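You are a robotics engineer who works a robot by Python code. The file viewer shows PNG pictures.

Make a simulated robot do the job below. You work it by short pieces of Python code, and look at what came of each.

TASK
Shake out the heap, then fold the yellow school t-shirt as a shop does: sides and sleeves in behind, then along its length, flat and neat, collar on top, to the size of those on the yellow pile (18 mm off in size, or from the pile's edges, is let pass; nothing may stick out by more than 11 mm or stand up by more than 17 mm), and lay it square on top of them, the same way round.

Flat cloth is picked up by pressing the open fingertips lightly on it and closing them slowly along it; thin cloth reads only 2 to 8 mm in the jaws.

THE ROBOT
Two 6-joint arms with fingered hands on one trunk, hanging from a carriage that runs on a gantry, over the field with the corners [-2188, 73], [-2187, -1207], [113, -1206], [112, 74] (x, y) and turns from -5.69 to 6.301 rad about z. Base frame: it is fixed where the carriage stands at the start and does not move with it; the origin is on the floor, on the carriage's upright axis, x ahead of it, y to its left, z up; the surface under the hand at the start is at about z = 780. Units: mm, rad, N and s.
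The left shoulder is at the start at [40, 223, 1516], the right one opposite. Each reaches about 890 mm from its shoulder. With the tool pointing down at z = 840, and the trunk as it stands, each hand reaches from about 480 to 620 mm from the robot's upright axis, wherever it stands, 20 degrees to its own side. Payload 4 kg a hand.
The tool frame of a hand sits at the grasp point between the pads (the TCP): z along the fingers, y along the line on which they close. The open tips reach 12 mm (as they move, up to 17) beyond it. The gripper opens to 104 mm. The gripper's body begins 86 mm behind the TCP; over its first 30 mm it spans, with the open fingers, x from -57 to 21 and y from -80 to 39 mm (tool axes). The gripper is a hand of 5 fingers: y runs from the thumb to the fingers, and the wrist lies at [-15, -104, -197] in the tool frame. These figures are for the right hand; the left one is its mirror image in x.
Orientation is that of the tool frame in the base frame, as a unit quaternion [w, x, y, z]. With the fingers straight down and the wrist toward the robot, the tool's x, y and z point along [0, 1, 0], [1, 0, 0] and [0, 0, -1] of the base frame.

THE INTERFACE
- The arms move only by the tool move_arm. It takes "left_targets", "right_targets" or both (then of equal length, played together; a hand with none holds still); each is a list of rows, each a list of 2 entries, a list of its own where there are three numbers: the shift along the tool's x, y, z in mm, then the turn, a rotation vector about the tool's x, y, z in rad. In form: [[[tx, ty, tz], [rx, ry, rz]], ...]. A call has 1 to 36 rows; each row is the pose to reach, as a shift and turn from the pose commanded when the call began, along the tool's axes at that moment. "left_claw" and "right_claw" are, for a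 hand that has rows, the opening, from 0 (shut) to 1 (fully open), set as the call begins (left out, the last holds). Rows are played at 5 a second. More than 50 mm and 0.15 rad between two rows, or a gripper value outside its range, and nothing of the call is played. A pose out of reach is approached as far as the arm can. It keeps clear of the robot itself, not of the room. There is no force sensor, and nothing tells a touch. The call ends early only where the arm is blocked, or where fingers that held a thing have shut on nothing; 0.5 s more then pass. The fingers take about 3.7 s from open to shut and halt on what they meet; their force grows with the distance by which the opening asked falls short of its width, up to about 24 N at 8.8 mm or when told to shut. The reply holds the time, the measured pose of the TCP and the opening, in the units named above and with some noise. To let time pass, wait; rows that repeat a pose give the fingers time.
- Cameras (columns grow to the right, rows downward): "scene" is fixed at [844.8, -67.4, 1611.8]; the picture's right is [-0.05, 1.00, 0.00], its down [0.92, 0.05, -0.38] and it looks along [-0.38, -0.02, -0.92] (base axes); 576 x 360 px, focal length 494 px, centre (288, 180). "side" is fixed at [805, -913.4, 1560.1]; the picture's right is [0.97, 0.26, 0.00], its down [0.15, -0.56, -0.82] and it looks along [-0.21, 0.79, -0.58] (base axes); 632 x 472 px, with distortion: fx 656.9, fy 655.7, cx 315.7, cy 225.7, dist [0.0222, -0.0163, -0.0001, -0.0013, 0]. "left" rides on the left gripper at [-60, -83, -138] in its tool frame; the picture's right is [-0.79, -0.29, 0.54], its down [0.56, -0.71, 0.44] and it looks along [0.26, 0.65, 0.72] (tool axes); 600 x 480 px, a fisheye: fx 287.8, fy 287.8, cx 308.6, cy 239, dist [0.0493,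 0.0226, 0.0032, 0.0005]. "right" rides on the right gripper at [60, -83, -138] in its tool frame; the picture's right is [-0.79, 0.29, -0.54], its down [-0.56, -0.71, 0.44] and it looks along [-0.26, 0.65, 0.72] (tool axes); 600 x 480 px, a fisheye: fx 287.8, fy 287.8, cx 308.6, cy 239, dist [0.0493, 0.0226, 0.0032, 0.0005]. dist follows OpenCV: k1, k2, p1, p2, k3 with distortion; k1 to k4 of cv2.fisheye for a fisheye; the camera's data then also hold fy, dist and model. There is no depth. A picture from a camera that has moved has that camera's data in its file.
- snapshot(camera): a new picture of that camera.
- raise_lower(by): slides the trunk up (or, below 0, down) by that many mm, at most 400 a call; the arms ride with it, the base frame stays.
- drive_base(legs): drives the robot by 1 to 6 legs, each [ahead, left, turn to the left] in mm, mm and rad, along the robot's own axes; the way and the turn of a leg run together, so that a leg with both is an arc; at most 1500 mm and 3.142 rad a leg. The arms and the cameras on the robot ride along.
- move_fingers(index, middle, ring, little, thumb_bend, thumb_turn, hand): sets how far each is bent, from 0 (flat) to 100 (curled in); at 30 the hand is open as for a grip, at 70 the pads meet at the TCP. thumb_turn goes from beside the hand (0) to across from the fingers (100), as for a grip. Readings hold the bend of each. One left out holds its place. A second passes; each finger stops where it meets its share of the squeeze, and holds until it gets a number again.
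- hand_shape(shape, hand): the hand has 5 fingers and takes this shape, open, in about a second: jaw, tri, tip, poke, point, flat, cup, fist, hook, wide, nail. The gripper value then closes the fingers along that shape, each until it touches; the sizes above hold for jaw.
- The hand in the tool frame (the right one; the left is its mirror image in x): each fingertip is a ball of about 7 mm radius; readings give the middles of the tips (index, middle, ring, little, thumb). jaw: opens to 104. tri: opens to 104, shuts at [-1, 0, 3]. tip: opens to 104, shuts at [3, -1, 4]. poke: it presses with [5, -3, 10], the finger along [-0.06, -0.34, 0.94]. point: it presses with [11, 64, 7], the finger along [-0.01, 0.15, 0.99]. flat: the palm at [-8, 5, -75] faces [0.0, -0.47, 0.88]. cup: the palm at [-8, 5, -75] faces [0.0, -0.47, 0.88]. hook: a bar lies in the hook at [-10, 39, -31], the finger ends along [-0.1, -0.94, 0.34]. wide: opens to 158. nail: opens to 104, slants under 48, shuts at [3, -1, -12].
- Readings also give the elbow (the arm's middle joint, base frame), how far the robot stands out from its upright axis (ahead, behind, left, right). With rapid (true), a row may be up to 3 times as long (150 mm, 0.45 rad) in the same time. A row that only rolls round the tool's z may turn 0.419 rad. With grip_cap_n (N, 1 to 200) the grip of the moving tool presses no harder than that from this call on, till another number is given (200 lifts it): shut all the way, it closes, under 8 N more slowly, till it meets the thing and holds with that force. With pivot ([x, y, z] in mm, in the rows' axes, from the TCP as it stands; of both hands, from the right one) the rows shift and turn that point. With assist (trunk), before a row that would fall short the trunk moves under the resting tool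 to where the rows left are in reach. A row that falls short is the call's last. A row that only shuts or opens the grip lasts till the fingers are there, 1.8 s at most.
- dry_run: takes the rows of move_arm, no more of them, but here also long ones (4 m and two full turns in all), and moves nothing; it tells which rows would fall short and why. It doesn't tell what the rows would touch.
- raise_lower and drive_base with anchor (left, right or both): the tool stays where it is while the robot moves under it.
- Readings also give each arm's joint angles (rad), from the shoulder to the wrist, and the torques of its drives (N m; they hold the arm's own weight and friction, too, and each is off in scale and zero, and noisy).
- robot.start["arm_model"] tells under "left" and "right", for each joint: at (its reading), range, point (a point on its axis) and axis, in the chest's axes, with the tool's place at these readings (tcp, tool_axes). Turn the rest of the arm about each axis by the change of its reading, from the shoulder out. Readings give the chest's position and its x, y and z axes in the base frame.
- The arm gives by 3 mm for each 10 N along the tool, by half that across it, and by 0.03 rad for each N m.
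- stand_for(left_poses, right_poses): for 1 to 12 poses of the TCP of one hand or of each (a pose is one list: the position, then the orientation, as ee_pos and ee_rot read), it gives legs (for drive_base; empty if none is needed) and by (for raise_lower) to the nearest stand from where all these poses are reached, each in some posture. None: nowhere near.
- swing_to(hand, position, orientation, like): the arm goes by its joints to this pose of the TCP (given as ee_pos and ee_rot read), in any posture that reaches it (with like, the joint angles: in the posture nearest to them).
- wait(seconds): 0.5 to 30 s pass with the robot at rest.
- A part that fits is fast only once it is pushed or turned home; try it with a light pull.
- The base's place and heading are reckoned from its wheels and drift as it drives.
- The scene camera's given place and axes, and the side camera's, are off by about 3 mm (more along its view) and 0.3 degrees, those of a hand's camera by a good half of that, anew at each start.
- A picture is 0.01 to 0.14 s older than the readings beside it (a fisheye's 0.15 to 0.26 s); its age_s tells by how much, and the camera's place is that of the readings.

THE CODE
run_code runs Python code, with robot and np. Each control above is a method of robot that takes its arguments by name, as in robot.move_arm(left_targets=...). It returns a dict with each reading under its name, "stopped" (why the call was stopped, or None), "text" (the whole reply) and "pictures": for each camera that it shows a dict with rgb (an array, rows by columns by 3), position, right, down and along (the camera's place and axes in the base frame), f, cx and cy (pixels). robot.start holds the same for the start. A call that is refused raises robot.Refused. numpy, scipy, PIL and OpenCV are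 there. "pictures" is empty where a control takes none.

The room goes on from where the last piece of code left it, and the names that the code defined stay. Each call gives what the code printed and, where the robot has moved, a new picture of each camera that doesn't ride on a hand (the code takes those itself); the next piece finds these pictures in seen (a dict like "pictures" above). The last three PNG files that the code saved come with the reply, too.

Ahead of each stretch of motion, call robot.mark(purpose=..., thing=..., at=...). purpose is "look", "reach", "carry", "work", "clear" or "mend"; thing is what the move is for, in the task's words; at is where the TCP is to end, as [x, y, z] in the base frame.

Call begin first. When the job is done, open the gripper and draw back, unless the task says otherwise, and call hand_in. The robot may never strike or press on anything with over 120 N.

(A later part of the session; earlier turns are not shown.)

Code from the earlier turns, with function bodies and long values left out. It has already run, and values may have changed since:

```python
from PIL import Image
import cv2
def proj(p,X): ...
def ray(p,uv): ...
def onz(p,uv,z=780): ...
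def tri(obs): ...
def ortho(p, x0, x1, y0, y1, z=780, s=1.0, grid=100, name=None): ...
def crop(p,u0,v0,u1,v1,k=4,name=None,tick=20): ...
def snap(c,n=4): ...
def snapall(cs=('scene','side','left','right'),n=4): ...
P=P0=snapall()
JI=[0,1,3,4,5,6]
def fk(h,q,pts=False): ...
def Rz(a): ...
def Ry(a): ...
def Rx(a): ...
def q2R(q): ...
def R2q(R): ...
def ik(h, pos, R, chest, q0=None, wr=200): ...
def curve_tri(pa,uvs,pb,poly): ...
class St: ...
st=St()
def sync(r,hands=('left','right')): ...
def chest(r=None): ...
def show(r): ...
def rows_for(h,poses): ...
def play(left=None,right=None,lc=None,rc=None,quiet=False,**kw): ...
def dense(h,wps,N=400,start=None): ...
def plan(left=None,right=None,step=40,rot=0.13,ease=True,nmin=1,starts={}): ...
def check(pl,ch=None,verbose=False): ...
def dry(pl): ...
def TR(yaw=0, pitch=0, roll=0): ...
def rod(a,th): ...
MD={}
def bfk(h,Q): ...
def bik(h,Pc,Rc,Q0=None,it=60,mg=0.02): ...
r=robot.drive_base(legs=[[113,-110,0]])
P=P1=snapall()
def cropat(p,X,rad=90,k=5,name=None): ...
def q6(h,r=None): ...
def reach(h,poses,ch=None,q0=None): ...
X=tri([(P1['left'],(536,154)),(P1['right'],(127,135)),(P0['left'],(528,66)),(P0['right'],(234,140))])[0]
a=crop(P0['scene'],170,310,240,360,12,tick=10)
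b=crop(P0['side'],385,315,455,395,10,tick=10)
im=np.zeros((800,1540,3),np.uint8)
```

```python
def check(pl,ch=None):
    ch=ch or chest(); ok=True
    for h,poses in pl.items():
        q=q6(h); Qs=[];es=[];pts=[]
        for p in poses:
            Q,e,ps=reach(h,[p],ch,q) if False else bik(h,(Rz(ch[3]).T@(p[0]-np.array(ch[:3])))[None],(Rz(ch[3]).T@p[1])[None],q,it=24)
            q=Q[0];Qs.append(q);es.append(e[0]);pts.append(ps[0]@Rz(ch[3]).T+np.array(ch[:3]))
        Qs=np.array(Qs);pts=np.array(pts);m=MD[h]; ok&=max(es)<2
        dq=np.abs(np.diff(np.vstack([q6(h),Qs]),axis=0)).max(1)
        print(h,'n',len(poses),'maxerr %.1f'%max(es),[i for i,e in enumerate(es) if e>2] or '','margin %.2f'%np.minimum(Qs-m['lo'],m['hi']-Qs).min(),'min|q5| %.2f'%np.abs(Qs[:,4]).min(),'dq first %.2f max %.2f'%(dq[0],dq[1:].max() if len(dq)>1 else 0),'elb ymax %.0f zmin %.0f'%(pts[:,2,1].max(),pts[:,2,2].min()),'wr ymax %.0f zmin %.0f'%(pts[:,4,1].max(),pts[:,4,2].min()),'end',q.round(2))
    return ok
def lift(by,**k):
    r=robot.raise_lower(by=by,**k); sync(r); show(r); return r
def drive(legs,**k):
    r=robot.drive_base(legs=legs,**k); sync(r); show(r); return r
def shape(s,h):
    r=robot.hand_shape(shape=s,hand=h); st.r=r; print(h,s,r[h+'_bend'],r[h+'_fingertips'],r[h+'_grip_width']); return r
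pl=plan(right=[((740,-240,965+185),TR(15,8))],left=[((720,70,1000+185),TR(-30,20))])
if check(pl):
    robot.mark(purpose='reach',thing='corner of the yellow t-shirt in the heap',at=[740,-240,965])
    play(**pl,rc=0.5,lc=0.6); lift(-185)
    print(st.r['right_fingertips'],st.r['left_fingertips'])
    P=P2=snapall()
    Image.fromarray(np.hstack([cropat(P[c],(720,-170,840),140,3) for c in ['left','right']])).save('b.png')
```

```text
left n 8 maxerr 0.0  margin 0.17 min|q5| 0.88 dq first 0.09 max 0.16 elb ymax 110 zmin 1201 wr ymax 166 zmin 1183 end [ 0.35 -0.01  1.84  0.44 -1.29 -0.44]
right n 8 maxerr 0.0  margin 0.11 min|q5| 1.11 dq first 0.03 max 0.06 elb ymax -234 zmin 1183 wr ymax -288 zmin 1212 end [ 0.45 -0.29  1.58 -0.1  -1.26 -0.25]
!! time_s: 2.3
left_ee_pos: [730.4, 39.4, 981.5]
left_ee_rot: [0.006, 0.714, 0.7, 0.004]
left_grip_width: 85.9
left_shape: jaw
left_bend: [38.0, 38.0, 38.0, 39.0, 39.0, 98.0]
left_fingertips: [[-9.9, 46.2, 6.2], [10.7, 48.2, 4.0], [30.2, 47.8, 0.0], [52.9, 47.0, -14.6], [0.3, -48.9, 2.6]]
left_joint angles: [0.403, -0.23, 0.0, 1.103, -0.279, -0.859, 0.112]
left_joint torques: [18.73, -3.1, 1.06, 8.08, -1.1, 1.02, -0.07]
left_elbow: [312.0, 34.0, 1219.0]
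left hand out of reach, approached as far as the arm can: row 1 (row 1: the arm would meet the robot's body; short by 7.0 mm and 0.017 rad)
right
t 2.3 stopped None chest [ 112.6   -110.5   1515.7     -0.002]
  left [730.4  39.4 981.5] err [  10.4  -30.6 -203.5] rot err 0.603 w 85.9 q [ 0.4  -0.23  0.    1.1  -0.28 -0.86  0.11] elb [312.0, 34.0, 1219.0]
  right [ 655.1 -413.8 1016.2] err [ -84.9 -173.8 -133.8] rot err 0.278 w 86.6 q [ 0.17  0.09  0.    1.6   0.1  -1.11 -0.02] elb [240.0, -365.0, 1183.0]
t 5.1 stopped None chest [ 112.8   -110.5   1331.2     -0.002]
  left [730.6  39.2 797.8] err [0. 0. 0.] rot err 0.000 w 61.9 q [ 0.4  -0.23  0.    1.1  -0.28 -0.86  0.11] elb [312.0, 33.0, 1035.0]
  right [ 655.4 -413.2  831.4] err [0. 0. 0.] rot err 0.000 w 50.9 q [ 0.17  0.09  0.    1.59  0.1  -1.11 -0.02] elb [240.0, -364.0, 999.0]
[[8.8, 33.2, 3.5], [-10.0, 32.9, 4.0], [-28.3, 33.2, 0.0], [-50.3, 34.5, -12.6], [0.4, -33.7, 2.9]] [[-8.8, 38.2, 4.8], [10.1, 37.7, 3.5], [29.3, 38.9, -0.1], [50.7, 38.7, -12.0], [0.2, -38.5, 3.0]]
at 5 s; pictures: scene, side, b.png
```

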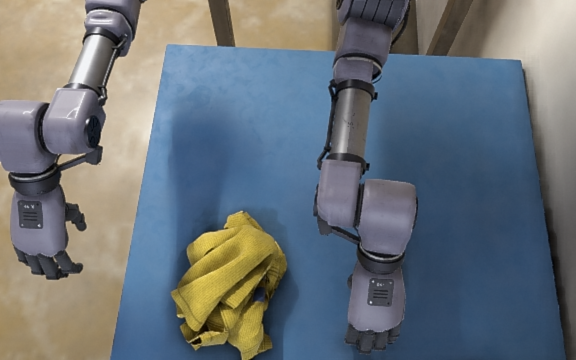

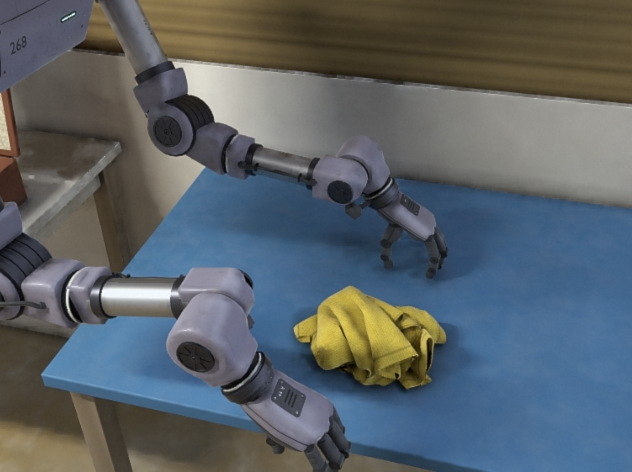

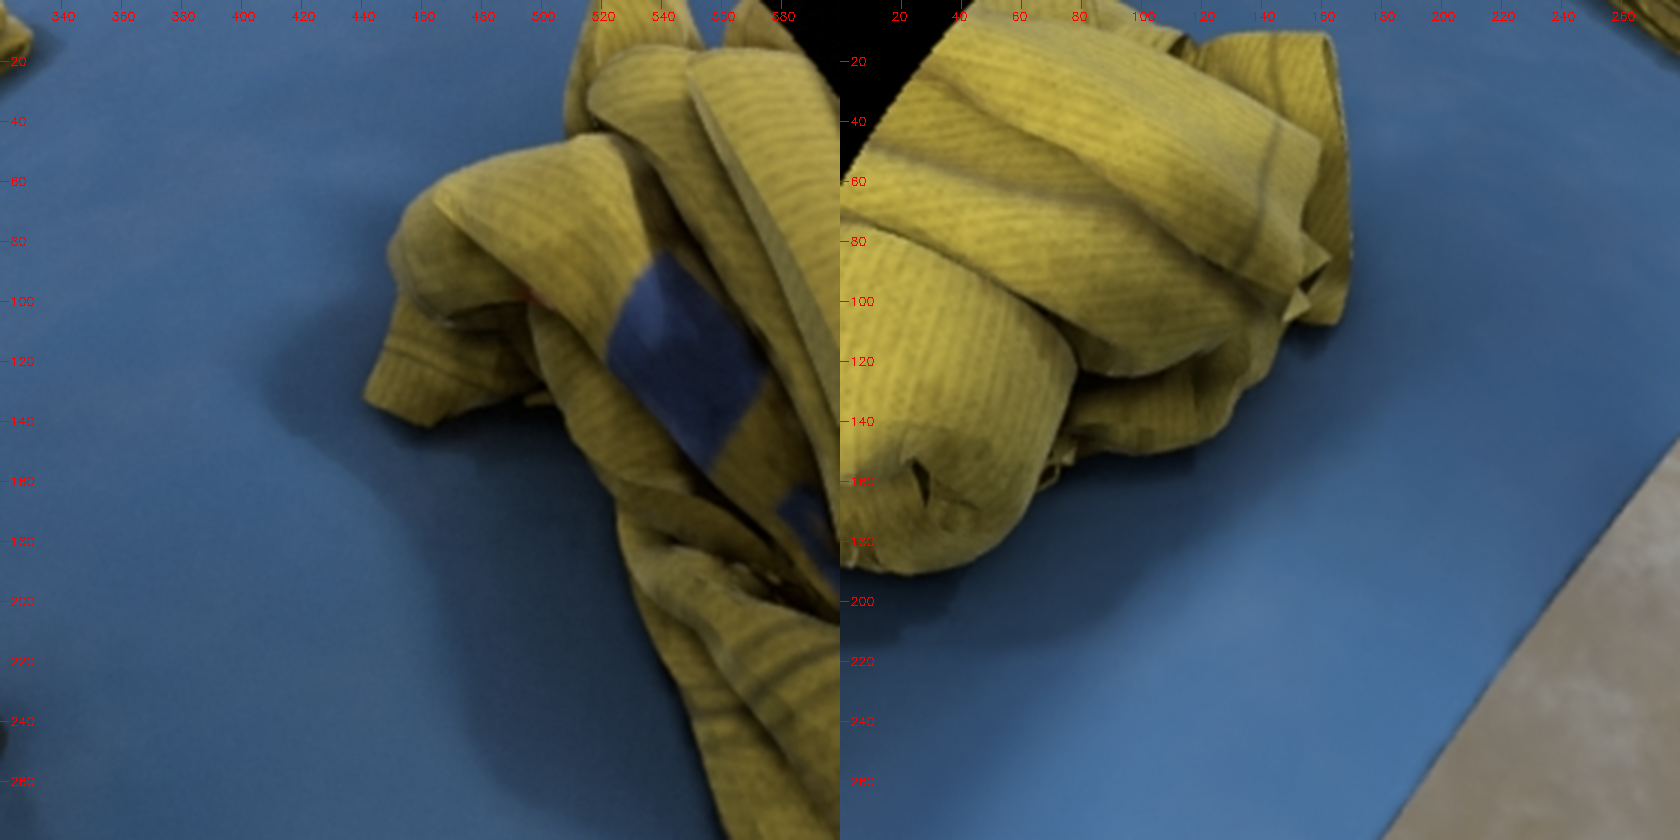

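```python
print(st.r['left_joint torques'])
class Halt(Exception): pass
_play=play
def play(left=None,right=None,**k):
    tgt={h:p[-1] for h,p in (('left',left),('right',right)) if p is not None}
    r=_play(left=left,right=right,**k)
    if r['stopped'] or 'out of reach' in r['text'] or any(np.linalg.norm(np.array(r[h+'_ee_pos'])-t[0])>12 for h,t in tgt.items()):
        raise Halt(r['text'][-600:])
    return r
pl=plan(right=[((690,-370,930),TR(8,4)),((740,-240,965),TR(15,8))],left=[((720,90,1000),TR(-30,20))])
check(pl); r=dry(pl); print({k:v for k,v in r.items() if k not in('text','pictures')})
pl2=plan(left=[((600,-60,800),TR(0,0))]); r=dry(pl2); print({k:v for k,v in r.items() if k not in('text','pictures')})
```

```text
[18.43, -3.39, 0.9, 7.93, -1.17, 1.1, -0.07]
left n 8 maxerr 0.0  margin 0.18 min|q5| 0.90 dq first 0.08 max 0.16 elb ymax 133 zmin 1015 wr ymax 186 zmin 1005 end [ 0.34  0.06  1.84  0.51 -1.28 -0.42]
right n 8 maxerr 0.0  margin 0.11 min|q5| 1.16 dq first 0.05 max 0.08 elb ymax -234 zmin 1000 wr ymax -288 zmin 1045 end [ 0.45 -0.29  1.58 -0.1  -1.26 -0.25]
left hand would fall short: row 1, 2, 3, 4, 5, 6, 7, 8 (row 1: the arm would meet the robot's body; short by 14.0 mm and 0.035 rad; another posture of the arm reaches the last pose; with assist the robot looks for a place from which the rows are in reach)
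right hand would fall short: row 7, 8 (row 7: the arm would meet the robot's body; short by 9.0 mm and 0.0 rad; the last pose is in reach with the trunk moved by 100.0 mm; with assist the robot looks for a place from which the rows are in reach)
left fingertips at the last pose, as now bent (base frame): [[747.0, 65.0, 1008.0], [757.0, 81.0, 1008.0], [766.0, 98.0, 1012.0], [773.0, 119.0, 1024.0], [689.0, 109.0, 983.0]]
right fingertips at the last pose, as now bent (base frame): [[769.0, -223.0, 966.0], [774.0, -241.0, 966.0], [778.0, -259.0, 970.0], [783.0, -280.0, 982.0], [707.0, -248.0, 957.0]]
{'stopped': None, 'left hand would fall short': "row 1, 2, 3, 4, 5, 6, 7, 8 (row 1: the arm would meet the robot's body; short by 14.0 mm and 0.035 rad; another posture of the arm reaches the last pose; with assist the robot looks for a place from which the rows are in reach)", 'right hand would fall short': "row 7, 8 (row 7: the arm would meet the robot's body; short by 9.0 mm and 0.0 rad; the last pose is in reach with the trunk moved by 100.0 mm; with assist the robot looks for a place from which the rows are in reach)", 'left fingertips at the last pose, as now bent (base frame)': [[747.0, 65.0, 1008.0], [757.0, 81.0, 1008.0], [766.0, 98.0, 1012.0], [773.0, 119.0, 1024.0], [689.0, 109.0, 983.0]], 'right fingertips at the last pose, as now bent (base frame)': [[769.0, -223.0, 966.0], [774.0, -241.0, 966.0], [778.0, -259.0, 970.0], [783.0, -280.0, 982.0], [707.0, -248.0, 957.0]]}
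left hand would fall short: row 1, 2, 3, 4, 5, 6 (row 1: the arm would meet the robot's body; short by 16.0 mm and 0.0 rad; the last pose is in reach with the trunk moved by 150.0 mm; with assist the robot looks for a place from which the rows are in reach)
left fingertips at the last pose, as now bent (base frame): [[637.0, -68.0, 795.0], [637.0, -49.0, 795.0], [638.0, -30.0, 799.0], [638.0, -8.0, 811.0], [560.0, -59.0, 796.0]]
{'stopped': None, 'left hand would fall short': "row 1, 2, 3, 4, 5, 6 (row 1: the arm would meet the robot's body; short by 16.0 mm and 0.0 rad; the last pose is in reach with the trunk moved by 150.0 mm; with assist the robot looks for a place from which the rows are in reach)", 'left fingertips at the last pose, as now bent (base frame)': [[637.0, -68.0, 795.0], [637.0, -49.0, 795.0], [638.0, -30.0, 799.0], [638.0, -8.0, 811.0], [560.0, -59.0, 796.0]]}
at 5 s; pictures: scene, side
```

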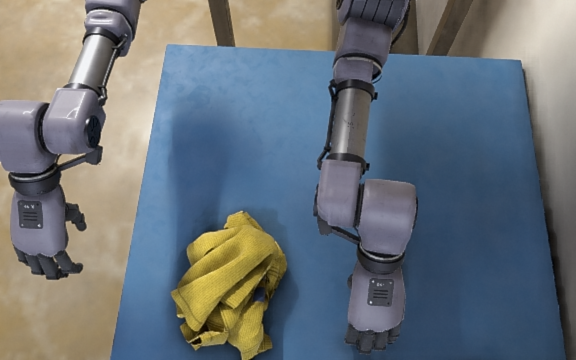

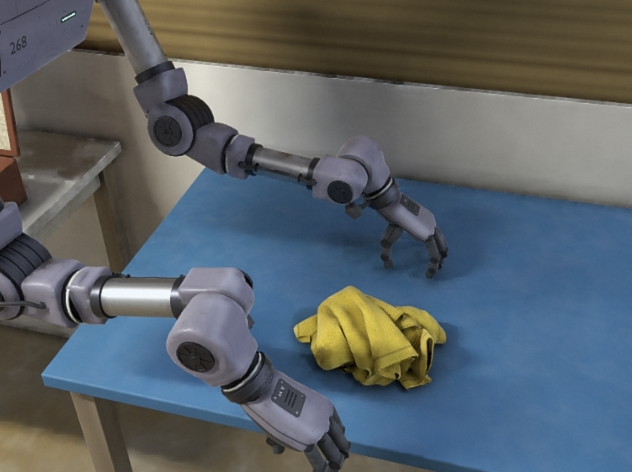

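```python
import re
def q2pose(h,q,ch=None):
    ch=ch or chest(); T,A,_,_=bfk(h,np.array([q],float)); C=Rz(ch[3]); return (C@T[0]+np.array(ch[:3]),C@A[0])
def first_short(h,poses):
    r=robot.dry_run(**{h+'_targets':rows_for(h,poses)}); s=r.get(h+' hand would fall short')
    if not s: return None,''
    return int(re.search(r'row (\d+)',s).group(1))-1,s
h='right'
for q1 in [-0.3,0,0.2,0.4,0.6,0.8,1.0,1.3,1.6]:
    qa=q6(h); qb=qa.copy(); qb[0]=q1;qb[1]=0.05; qb[2]=1.3
    Qs=[qa+(qb-qa)*t for t in np.linspace(0,1,9)[1:]]
    for q2 in np.arange(0.03,-0.41,-0.02):
        q=qb.copy();q[1]=q2;Qs.append(q)
    i,s=first_short(h,[q2pose(h,q) for q in Qs])
    print(q1, None if i is None else Qs[i].round(2), s[s.find('('):][:70])
```

```text
-0.3 [-0.3  -0.21  1.3   0.1  -1.11 -0.02] (row 21: the arm would meet the robot's body; short by 9.0 mm and 0.01
0 [ 0.   -0.21  1.3   0.1  -1.11 -0.02] (row 21: the arm would meet the robot's body; short by 5.0 mm and 0.0 
0.2 [ 0.2  -0.21  1.3   0.1  -1.11 -0.02] (row 21: the arm would meet the robot's body; short by 9.0 mm and 0.01
0.4 [ 0.4  -0.25  1.3   0.1  -1.11 -0.02] (row 23: the arm would meet the robot's body; short by 15.0 mm and 0.0
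0.6 [ 0.6  -0.31  1.3   0.1  -1.11 -0.02] (row 26: the arm would meet the robot's body; short by 6.0 mm and 0.01
0.8 [ 0.8  -0.39  1.3   0.1  -1.11 -0.02] (row 30: the arm would meet the robot's body; short by 16.0 mm and 0.0
1.0 None 
1.3 None 
1.6 None
at 5 s; pictures: scene, side
```

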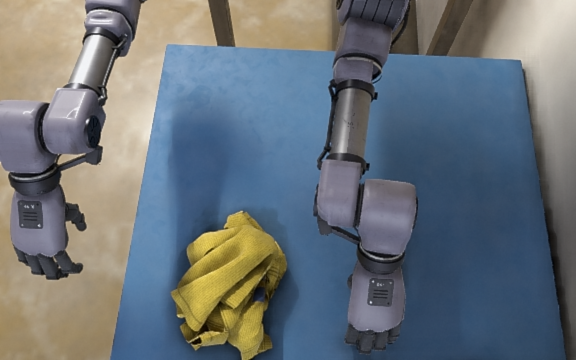

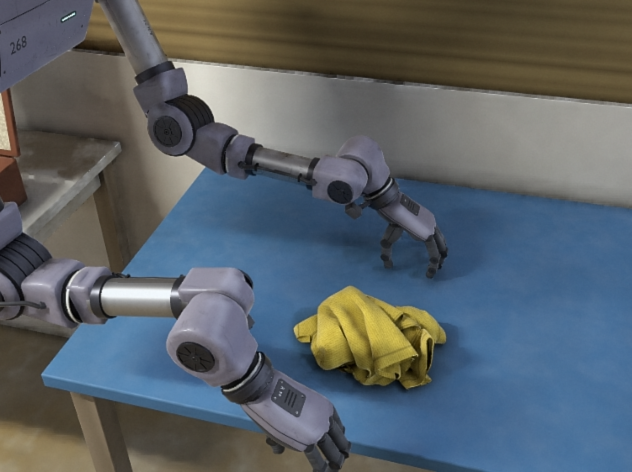

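```python
def q2min(q1): return np.interp(q1,[0.25,0.4,0.6,0.8,0.92],[-0.19,-0.225,-0.29,-0.365,-0.40])
def check(pl,ch=None,q0={},quiet=False):
    ch=ch or chest(); ok=True; ends={}
    for h,poses in pl.items():
        qs=q0.get(h,q6(h)); q=qs; Qs=[];es=[];pts=[]
        for p in poses:
            Q,e,ps=bik(h,(Rz(ch[3]).T@(p[0]-np.array(ch[:3])))[None],(Rz(ch[3]).T@p[1])[None],q,it=24)
            q=Q[0];Qs.append(q);es.append(e[0]);pts.append(ps[0]@Rz(ch[3]).T+np.array(ch[:3]))
        Qs=np.array(Qs);pts=np.array(pts);m=MD[h]; body=(Qs[:,1]-q2min(Qs[:,0])); ok&=(max(es)<2) and body.min()>-0.003
        dq=np.abs(np.diff(np.vstack([qs,Qs]),axis=0)).max(1); ends[h]=q
        if not quiet: print(h,'n',len(poses),'maxerr %.1f'%max(es),[i for i,e in enumerate(es) if e>2] or '','body %.2f@%d'%(body.min(),body.argmin()),'lim %.2f'%np.minimum(Qs-m['lo'],m['hi']-Qs).min(),'|q5| %.2f'%np.abs(Qs[:,4]).min(),'dq %.2f'%dq.max(),'elb y<%.0f z>%.0f'%(pts[:,2,1].max(),pts[:,2,2].min()),'wr y<%.0f z>%.0f'%(pts[:,4,1].max(),pts[:,4,2].min()),'end',q.round(2))
    st.qend=ends
    return ok
def dryok(pl):
    ok=True
    sub={}
    for h,p in pl.items():
        idx=np.unique(np.linspace(0,len(p)-1,min(36,len(p))).round().astype(int)); sub[h+'_targets']=rows_for(h,[p[i] for i in idx])
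    r=robot.dry_run(**sub)
    for h in pl:
        s=r.get(h+' hand would fall short')
        if s: print('DRY',h,s); ok=False
    return ok
def go(pl,**k):
    check(pl)
    if not dryok(pl): raise Halt('dry run fails')
    return play(**pl,**k)
pl=plan(right=[((690,-370,920),TR(20,0)),((738,-200,945),TR(45,0))],left=[((735,90,880),TR(-8,5)),((735,110,990),TR(-25,20))])
print(check(pl),dryok(pl))
pl2=plan(right=[((740,-194,838),TR(45,0))],starts={'right':pl['right'][-1]}); check(pl2,q0=st.qend)
```

```text
left n 9 maxerr 0.0  body 0.01@0 lim 0.19 |q5| 0.89 dq 0.12 elb y<139 z>1018 wr y<194 z>1003 end [ 0.35  0.08  1.78  0.46 -1.2  -0.37]
right n 9 maxerr 0.0  body 0.04@8 lim 0.16 |q5| 1.17 dq 0.11 elb y<-250 z>1001 wr y<-284 z>1046 end [ 0.6  -0.25  1.36  0.2  -1.47 -0.67]
True True
right n 4 maxerr 0.0  body 0.04@0 lim 0.16 |q5| 1.16 dq 0.11 elb y<-251 z>1065 wr y<-278 z>1035 end [ 0.58 -0.22  1.07  0.24 -1.16 -0.76]
at 5 s; pictures: scene, side
```

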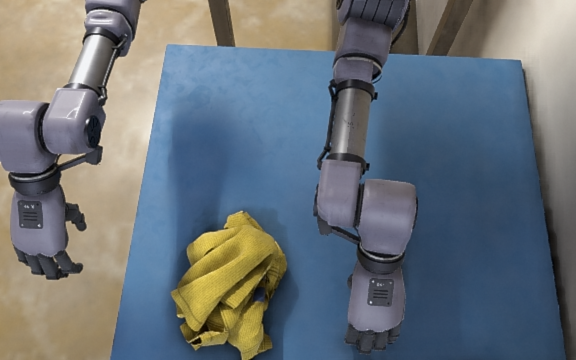

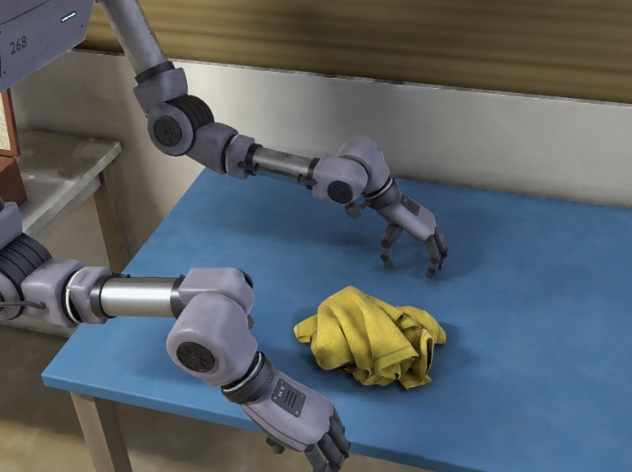

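```python
robot.mark(purpose='reach',thing='hem corner of the yellow t-shirt',at=[738,-200,945])
go(pl); shape('tri','right')
P=P3=snapall()
Image.fromarray(np.hstack([cropat(P['left'],(720,-170,840),100,4),cropat(P['right'],(730,-180,840),133,3)[:800,:798].repeat(1,0) if False else cv2.resize(cropat(P['right'],(730,-180,840),133,3),(800,800))])).save('b.png')
```

```text
left n 9 maxerr 0.0  body 0.01@0 lim 0.19 |q5| 0.89 dq 0.12 elb y<139 z>1018 wr y<194 z>1003 end [ 0.35  0.08  1.78  0.46 -1.2  -0.37]
right n 9 maxerr 0.0  body 0.04@8 lim 0.16 |q5| 1.17 dq 0.11 elb y<-250 z>1001 wr y<-284 z>1046 end [ 0.6  -0.25  1.36  0.2  -1.47 -0.67]
t 7.5 stopped None chest [ 112.6   -110.4   1331.2     -0.002]
  left [735.1 110.8 989.3] err [ 0.1  0.8 -0.7] rot err 0.001 w 61.9 q [ 0.35  0.08  0.    1.78  0.46 -1.2  -0.38] elb [300.0, 140.0, 1020.0]
  right [ 737.4 -199.7  945.2] err [-0.6  0.3  0.2] rot err 0.004 w 50.9 q [ 0.6  -0.25  0.    1.36  0.19 -1.47 -0.67] elb [366.0, -249.0, 1073.0]
right tri [31.0, 30.0, 94.0, 93.0, 34.0, 98.0] [[11.0, 56.6, 2.6], [-10.1, 58.6, 4.1], [-26.0, -7.9, -53.0], [-41.9, -10.0, -56.7], [0.4, -58.7, 1.8]] 96.9
at 9 s; pictures: scene, side, b.png
```

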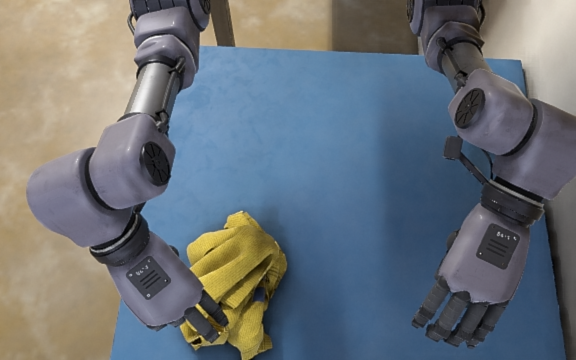

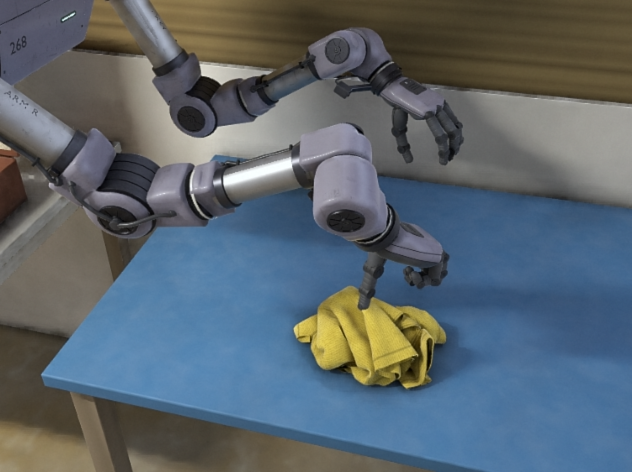

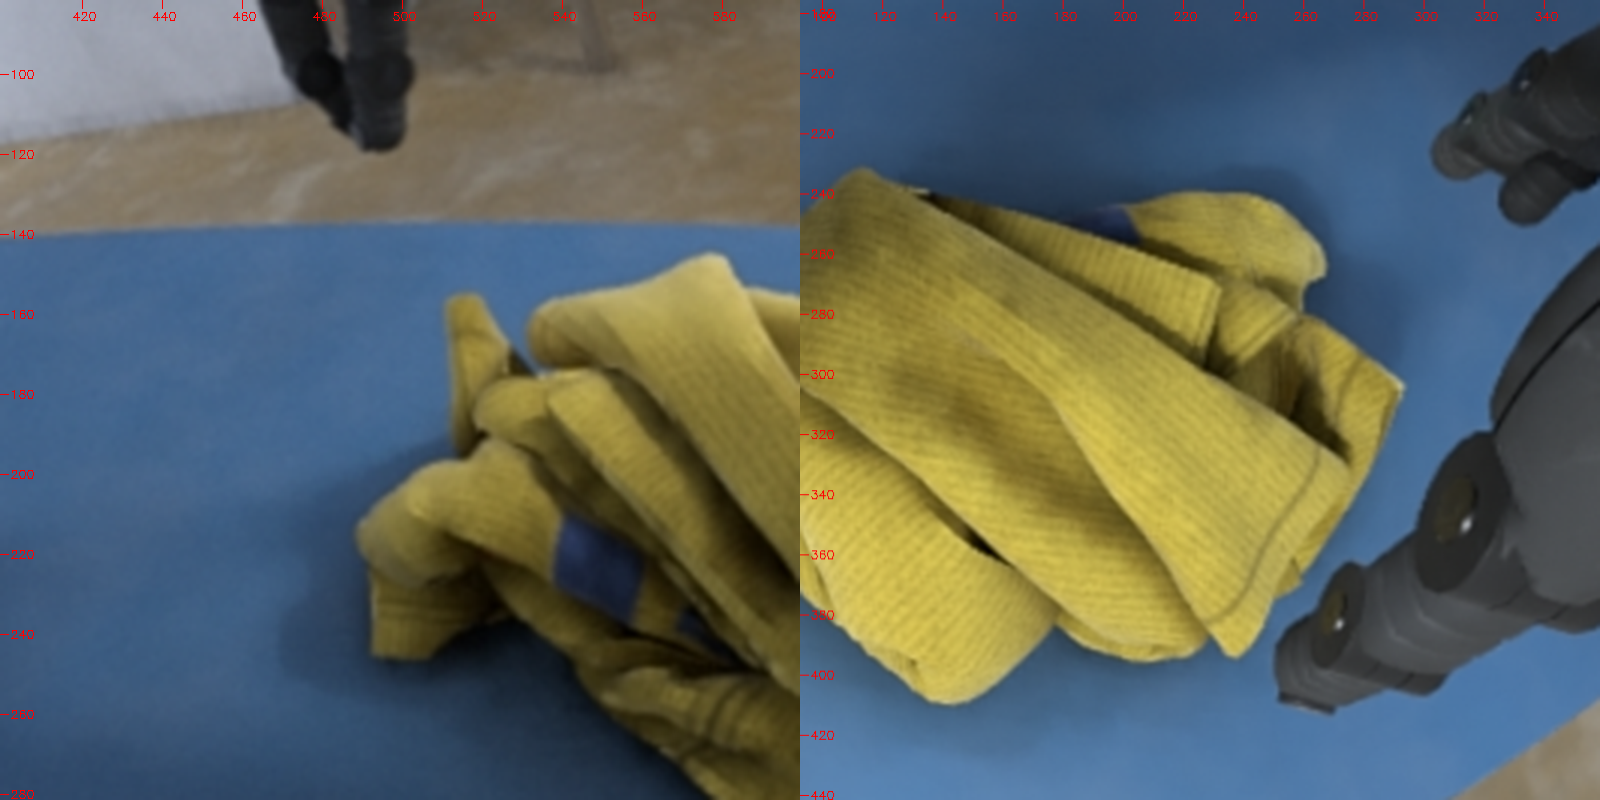

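```python
robot.mark(purpose='reach',thing='hem corner of the yellow t-shirt',at=[746,-199,836])
pl=plan(right=[((746,-199,836),TR(45,0))],step=15)
go(pl,rc=0.42)
print(st.r['right_fingertips'])
c=st.cmd['right']
r=play(right=[c],rc=0); print(r['right_fingertips'],r['right_bend'])
if r['right_grip_width']>12:
    r=play(right=[c],rc=0); print(r['right_fingertips'],r['right_bend'])
P=P4=snapall()
Image.fromarray(np.hstack([cropat(P['left'],(720,-170,840),100,4),cropat(P['right'],(746,-199,836),100,4)])).save('b.png')
```

```text
right n 9 maxerr 0.0  body 0.05@0 lim 0.16 |q5| 1.14 dq 0.05 elb y<-251 z>1068 wr y<-283 z>1033 end [ 0.6  -0.2   1.03  0.26 -1.14 -0.76]
t 10.9 stopped None chest [ 112.6   -110.4   1331.2     -0.002]
  left [735.  110.9 988.9] err [ 0.   0.9 -1.1] rot err 0.001 w 61.9 q [ 0.35  0.08  0.    1.78  0.46 -1.2  -0.37] elb [300.0, 140.0, 1020.0]
  right [ 745.6 -198.9  835.9] err [-0.4  0.1 -0.1] rot err 0.002 w 42.9 q [ 0.6  -0.2   0.    1.02  0.26 -1.14 -0.76] elb [367.0, -264.0, 1070.0]
[[7.8, 28.2, 4.1], [-10.4, 28.9, 3.3], [-25.8, -6.2, -55.5], [-42.5, -9.2, -62.0], [0.5, -29.7, 3.1]]
t 13.4 stopped None chest [ 112.7   -110.4   1331.2     -0.002]
  left [735.2 110.9 989. ] err [ 0.2  0.9 -1. ] rot err 0.001 w 61.9 q [ 0.35  0.08  0.    1.78  0.46 -1.2  -0.37] elb [300.0, 140.0, 1020.0]
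  right [ 745.6 -199.1  836. ] err [-0.4 -0.1  0. ] rot err 0.002 w 0.0 q [ 0.6  -0.2   0.    1.03  0.26 -1.14 -0.76] elb [367.0, -264.0, 1070.0]
[[5.9, 4.4, 4.3], [-10.5, 3.3, 5.1], [-25.8, -6.8, -61.5], [-42.1, -10.1, -66.2], [-0.6, -10.4, 3.6]] [70.0, 71.0, 99.0, 99.0, 70.0, 100.0]
at 14 s; pictures: scene, side, b.png
```

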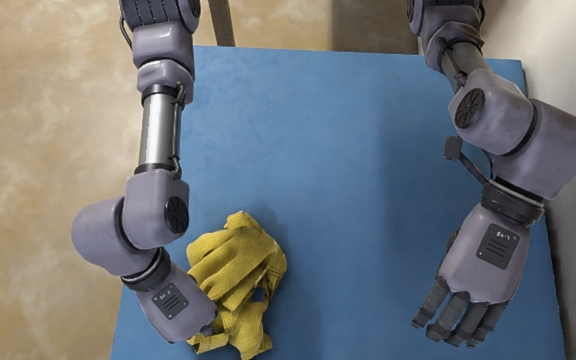

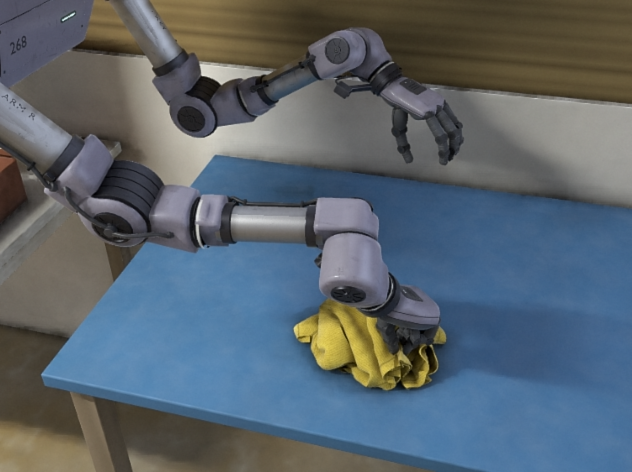

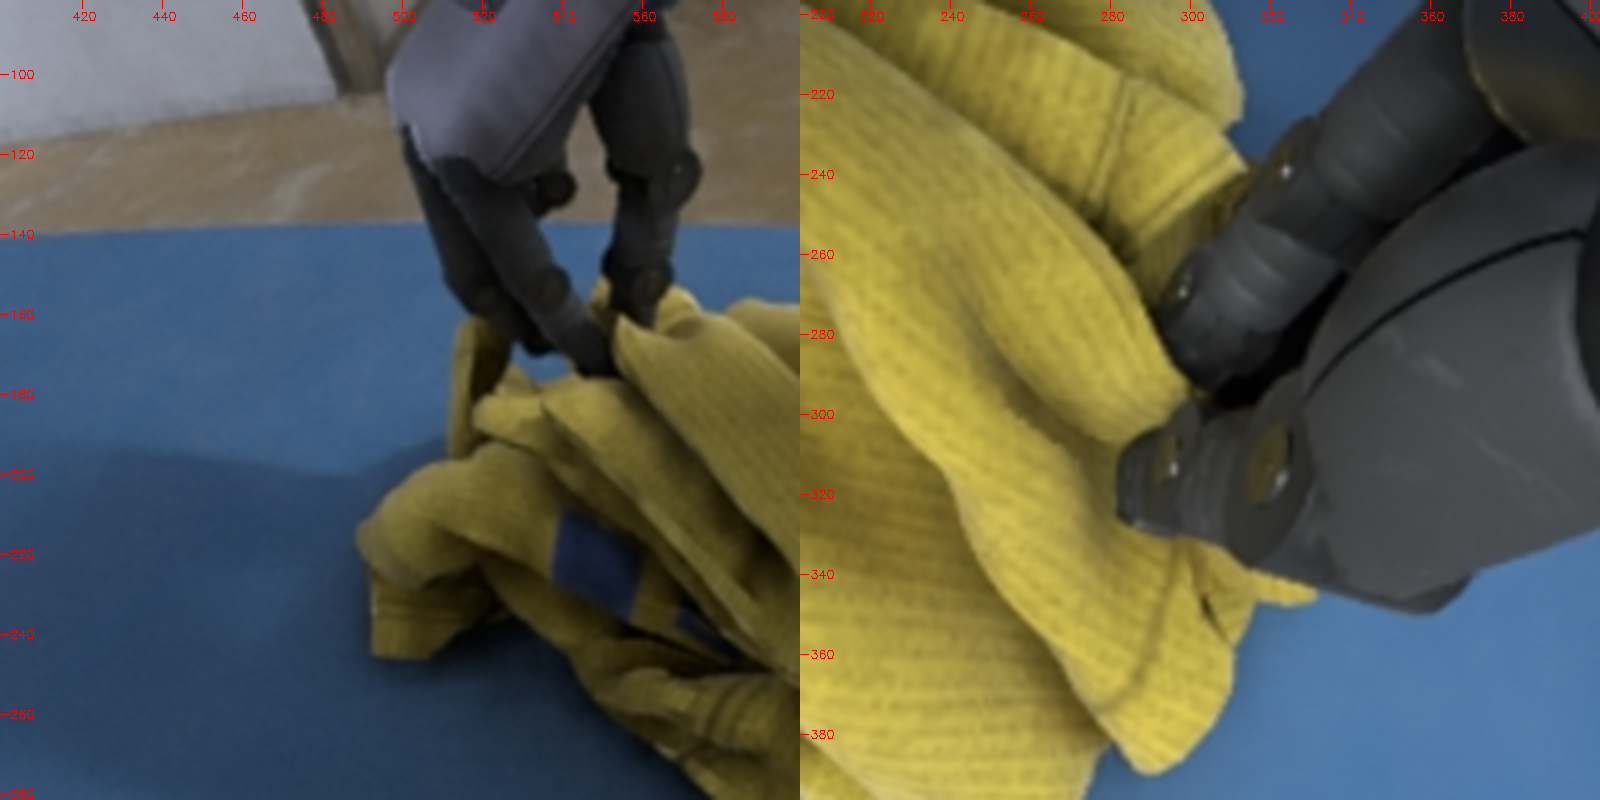

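```python
pl=plan(right=[((730,-205,960),TR(45,8))],step=25)
pl2=plan(right=[((700,-200,1170),TR(48,35)),((670,-180,1400),TR(50,65))],starts={'right':pl['right'][-1]})
check(pl);check(pl2,q0=st.qend)
robot.mark(purpose='work',thing='lift the yellow t-shirt out of the heap',at=[670,-180,1400])
go(pl)
P=snapall(('left','right'),2)
Image.fromarray(np.hstack([P['left']['rgb'],P['right']['rgb']])).resize((1800,720),Image.LANCZOS).save('a.png')
```

```text
right n 7 maxerr 0.0  body 0.05@5 lim 0.19 |q5| 1.17 dq 0.10 elb y<-262 z>1054 wr y<-286 z>1042 end [ 0.52 -0.21  1.53  0.32 -1.45 -0.68]
right n 13 maxerr 0.0  body 0.06@0 lim 0.20 |q5| 1.29 dq 0.12 elb y<-265 z>1046 wr y<-314 z>1153 end [ 0.75 -0.07  2.23  0.87 -1.29 -0.16]
right n 7 maxerr 0.0  body 0.05@5 lim 0.19 |q5| 1.17 dq 0.10 elb y<-262 z>1054 wr y<-286 z>1042 end [ 0.52 -0.21  1.53  0.32 -1.45 -0.68]
t 15.5 stopped None chest [ 112.7   -110.4   1331.2     -0.002]
  left [735.2 111.  989. ] err [ 0.2  1.  -1. ] rot err 0.001 w 61.9 q [ 0.35  0.08  0.    1.78  0.46 -1.2  -0.37] elb [300.0, 140.0, 1020.0]
  right [ 728.9 -205.4  960.6] err [-1.1 -0.4  0.6] rot err 0.007 w 0.0 q [ 0.52 -0.21  0.    1.53  0.32 -1.45 -0.68] elb [345.0, -262.0, 1054.0]
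at 16 s; pictures: scene, side, a.png
```

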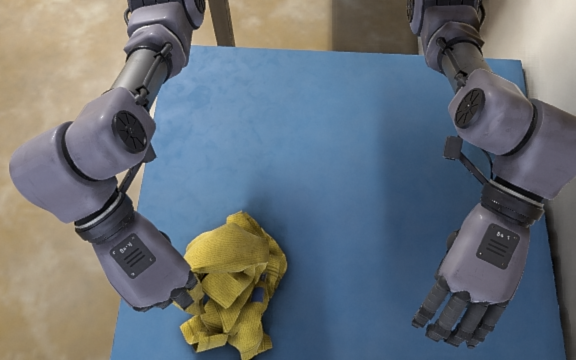

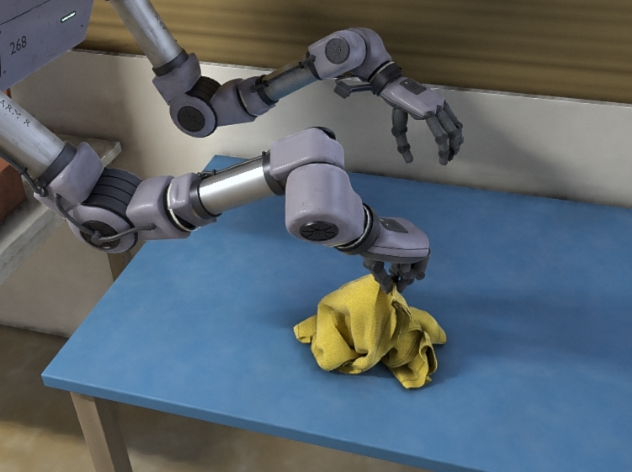

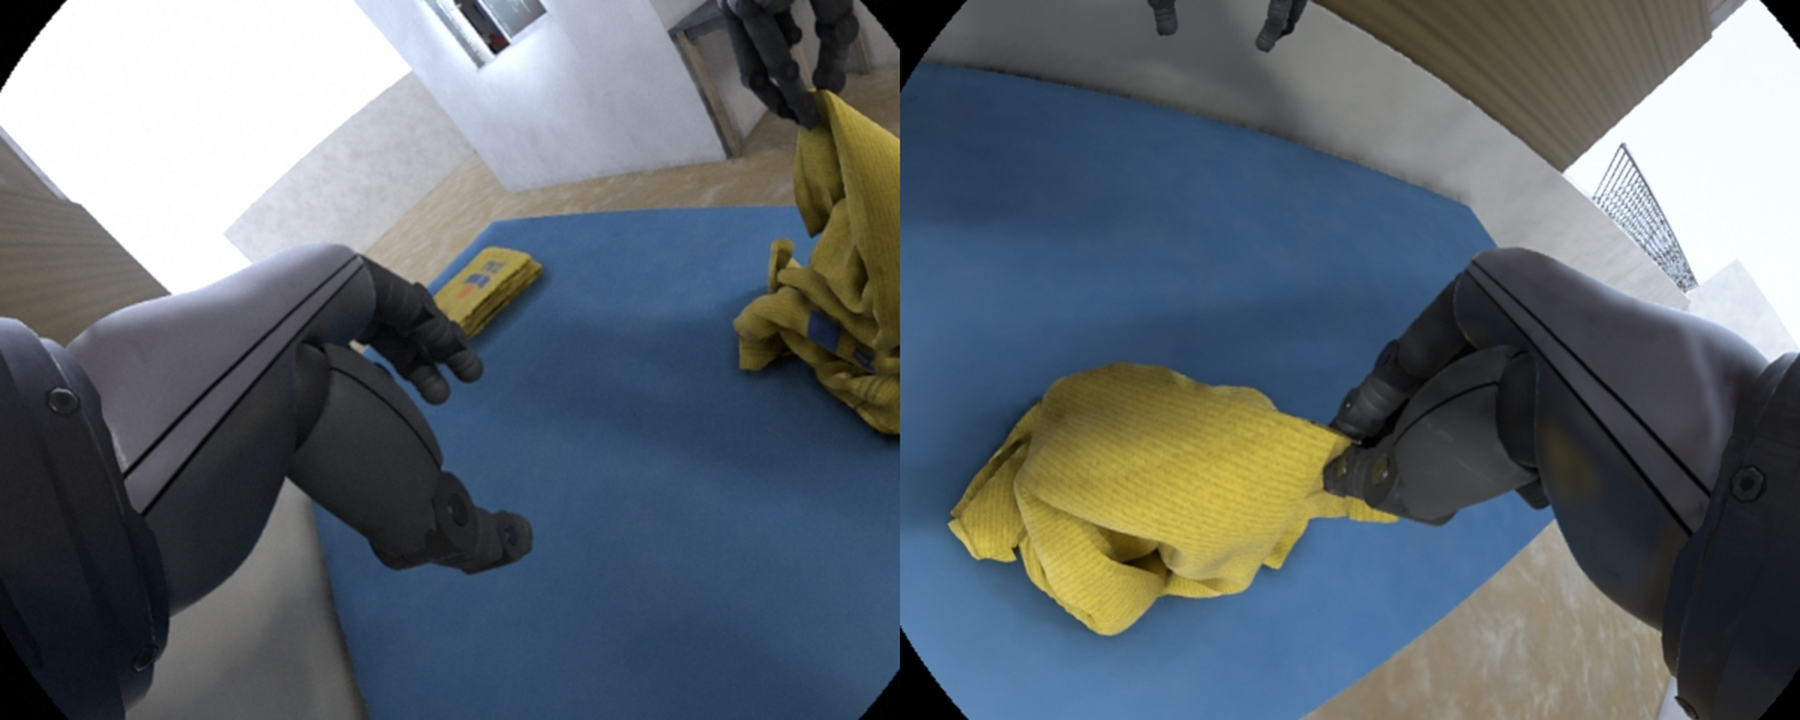

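```python
CAMT={}
for h in ['left','right']:
    p=P0[h]; T=np.array(robot.start[h+'_ee_pos']);R=q2R(robot.start[h+'_ee_rot'])
    CAMT[h]={k:R.T@(p[k]-(T if k=='position' else 0)) for k in ['position','right','down','along']}
def vcam(h,pose):
    p={k:v for k,v in P0[h].items() if k!='rgb'}
    for k,v in CAMT[h].items(): p[k]=pose[1]@v+(pose[0] if k=='position' else 0)
    return p
pts=np.array([(670,-180,z) for z in (1400,1250,1100,950,800)])
for pose in [((700,120,1130),TR(-45,45)),((680,120,1150),TR(-45,30)),((650,120,1150),TR(-35,45))]:
    print(proj(vcam('left',(np.array(pose[0]),pose[1])),pts).round(0).tolist())
pl=plan(right=[((700,-200,1170),TR(48,35)),((670,-180,1400),TR(50,65))],left=[((700,120,1130),TR(-45,45))])
go(pl)
r=robot.wait(seconds=1.0)
def views(X=None,rad=150):
    global P
    P=snapall(n=3)
    Image.fromarray(np.hstack([P['left']['rgb'],P['right']['rgb']])).resize((1920,768),Image.LANCZOS).save('a.png')
    return P
P5=views()
Image.fromarray(P['side']['rgb']).resize((1264,944),Image.LANCZOS).save('b.png')
```

```text
[[357.0, -31.0], [434.0, 50.0], [505.0, 151.0], [556.0, 250.0], [586.0, 330.0]]
[[333.0, -69.0], [412.0, 30.0], [476.0, 136.0], [515.0, 225.0], [537.0, 290.0]]
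[[368.0, -23.0], [445.0, 62.0], [515.0, 165.0], [563.0, 262.0], [590.0, 339.0]]
left n 13 maxerr 0.0  body 0.31@0 lim 0.50 |q5| 0.92 dq 0.08 elb y<292 z>1020 wr y<281 z>1143 end [ 0.3   0.55  1.99  1.33 -0.92 -0.51]
right n 13 maxerr 0.0  body 0.06@0 lim 0.20 |q5| 1.29 dq 0.12 elb y<-265 z>1046 wr y<-314 z>1153 end [ 0.75 -0.07  2.23  0.87 -1.29 -0.16]
t 19.1 stopped None chest [ 112.6   -110.4   1331.2     -0.002]
  left [ 699.6  121.  1129.2] err [-0.4  1.  -0.8] rot err 0.004 w 61.9 q [ 0.29  0.56  0.    1.99  1.34 -0.91 -0.52] elb [267.0, 294.0, 1060.0]
  right [ 668.1 -180.2 1400.2] err [-1.9 -0.2  0.2] rot err 0.003 w 0.0 q [ 0.74 -0.06  0.    2.23  0.87 -1.29 -0.16] elb [407.0, -312.0, 1099.0]
at 20 s; pictures: scene, side, a.png, b.png
```

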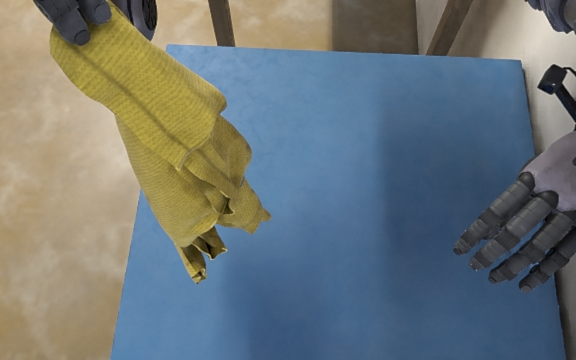

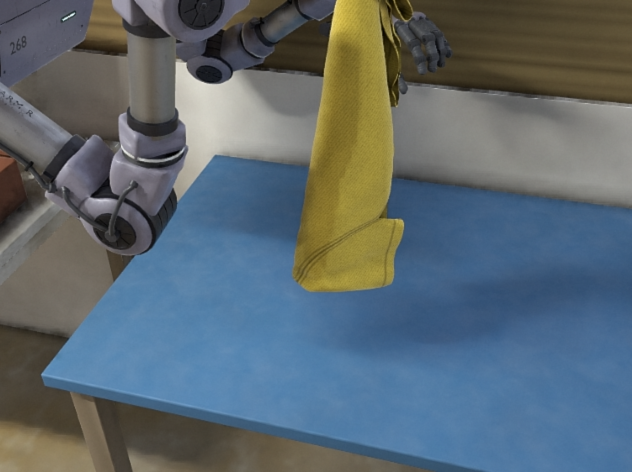

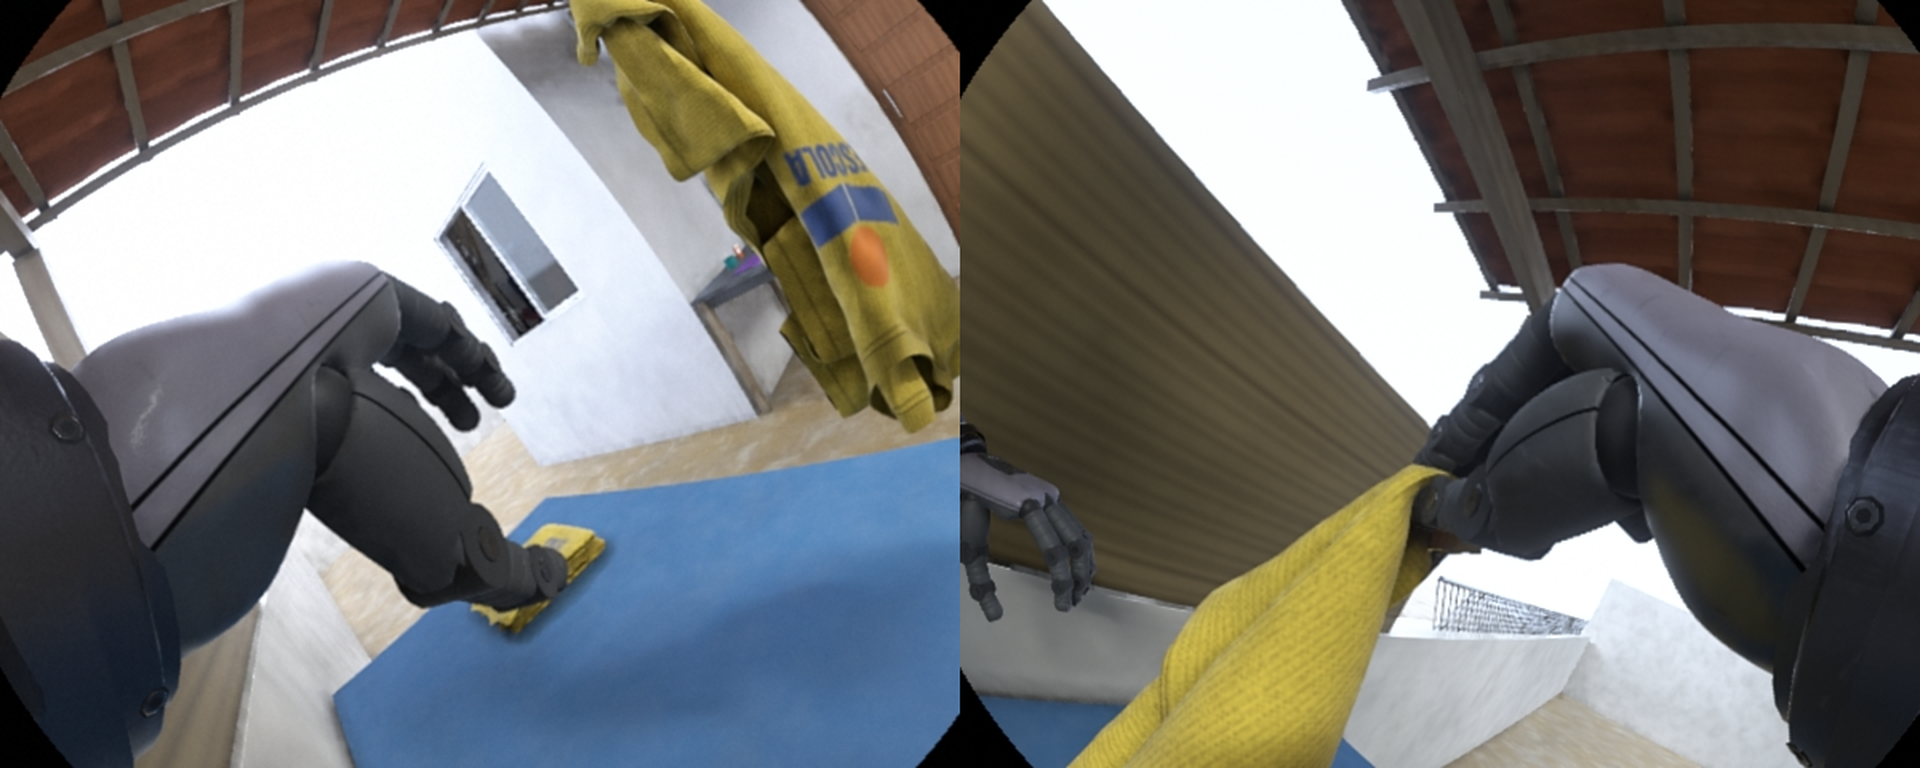

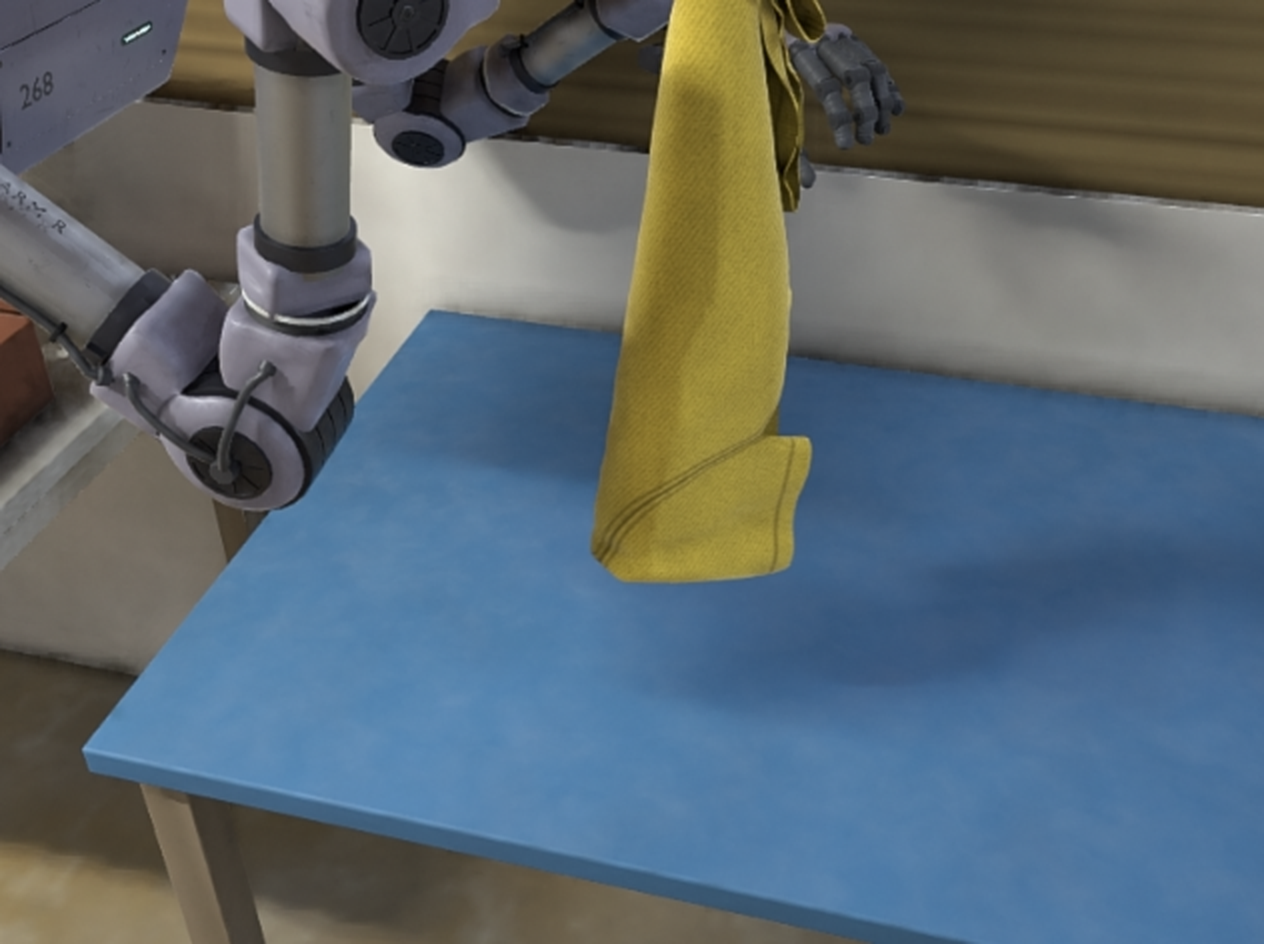

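```python
crop(P['scene'],30,0,300,300,5,'a.png'); crop(P['left'],340,0,600,290,5,'b.png'); crop(P['side'],280,0,450,300,5,'c.png')
```

```text
at 20 s; pictures: a.png, b.png, c.png
```

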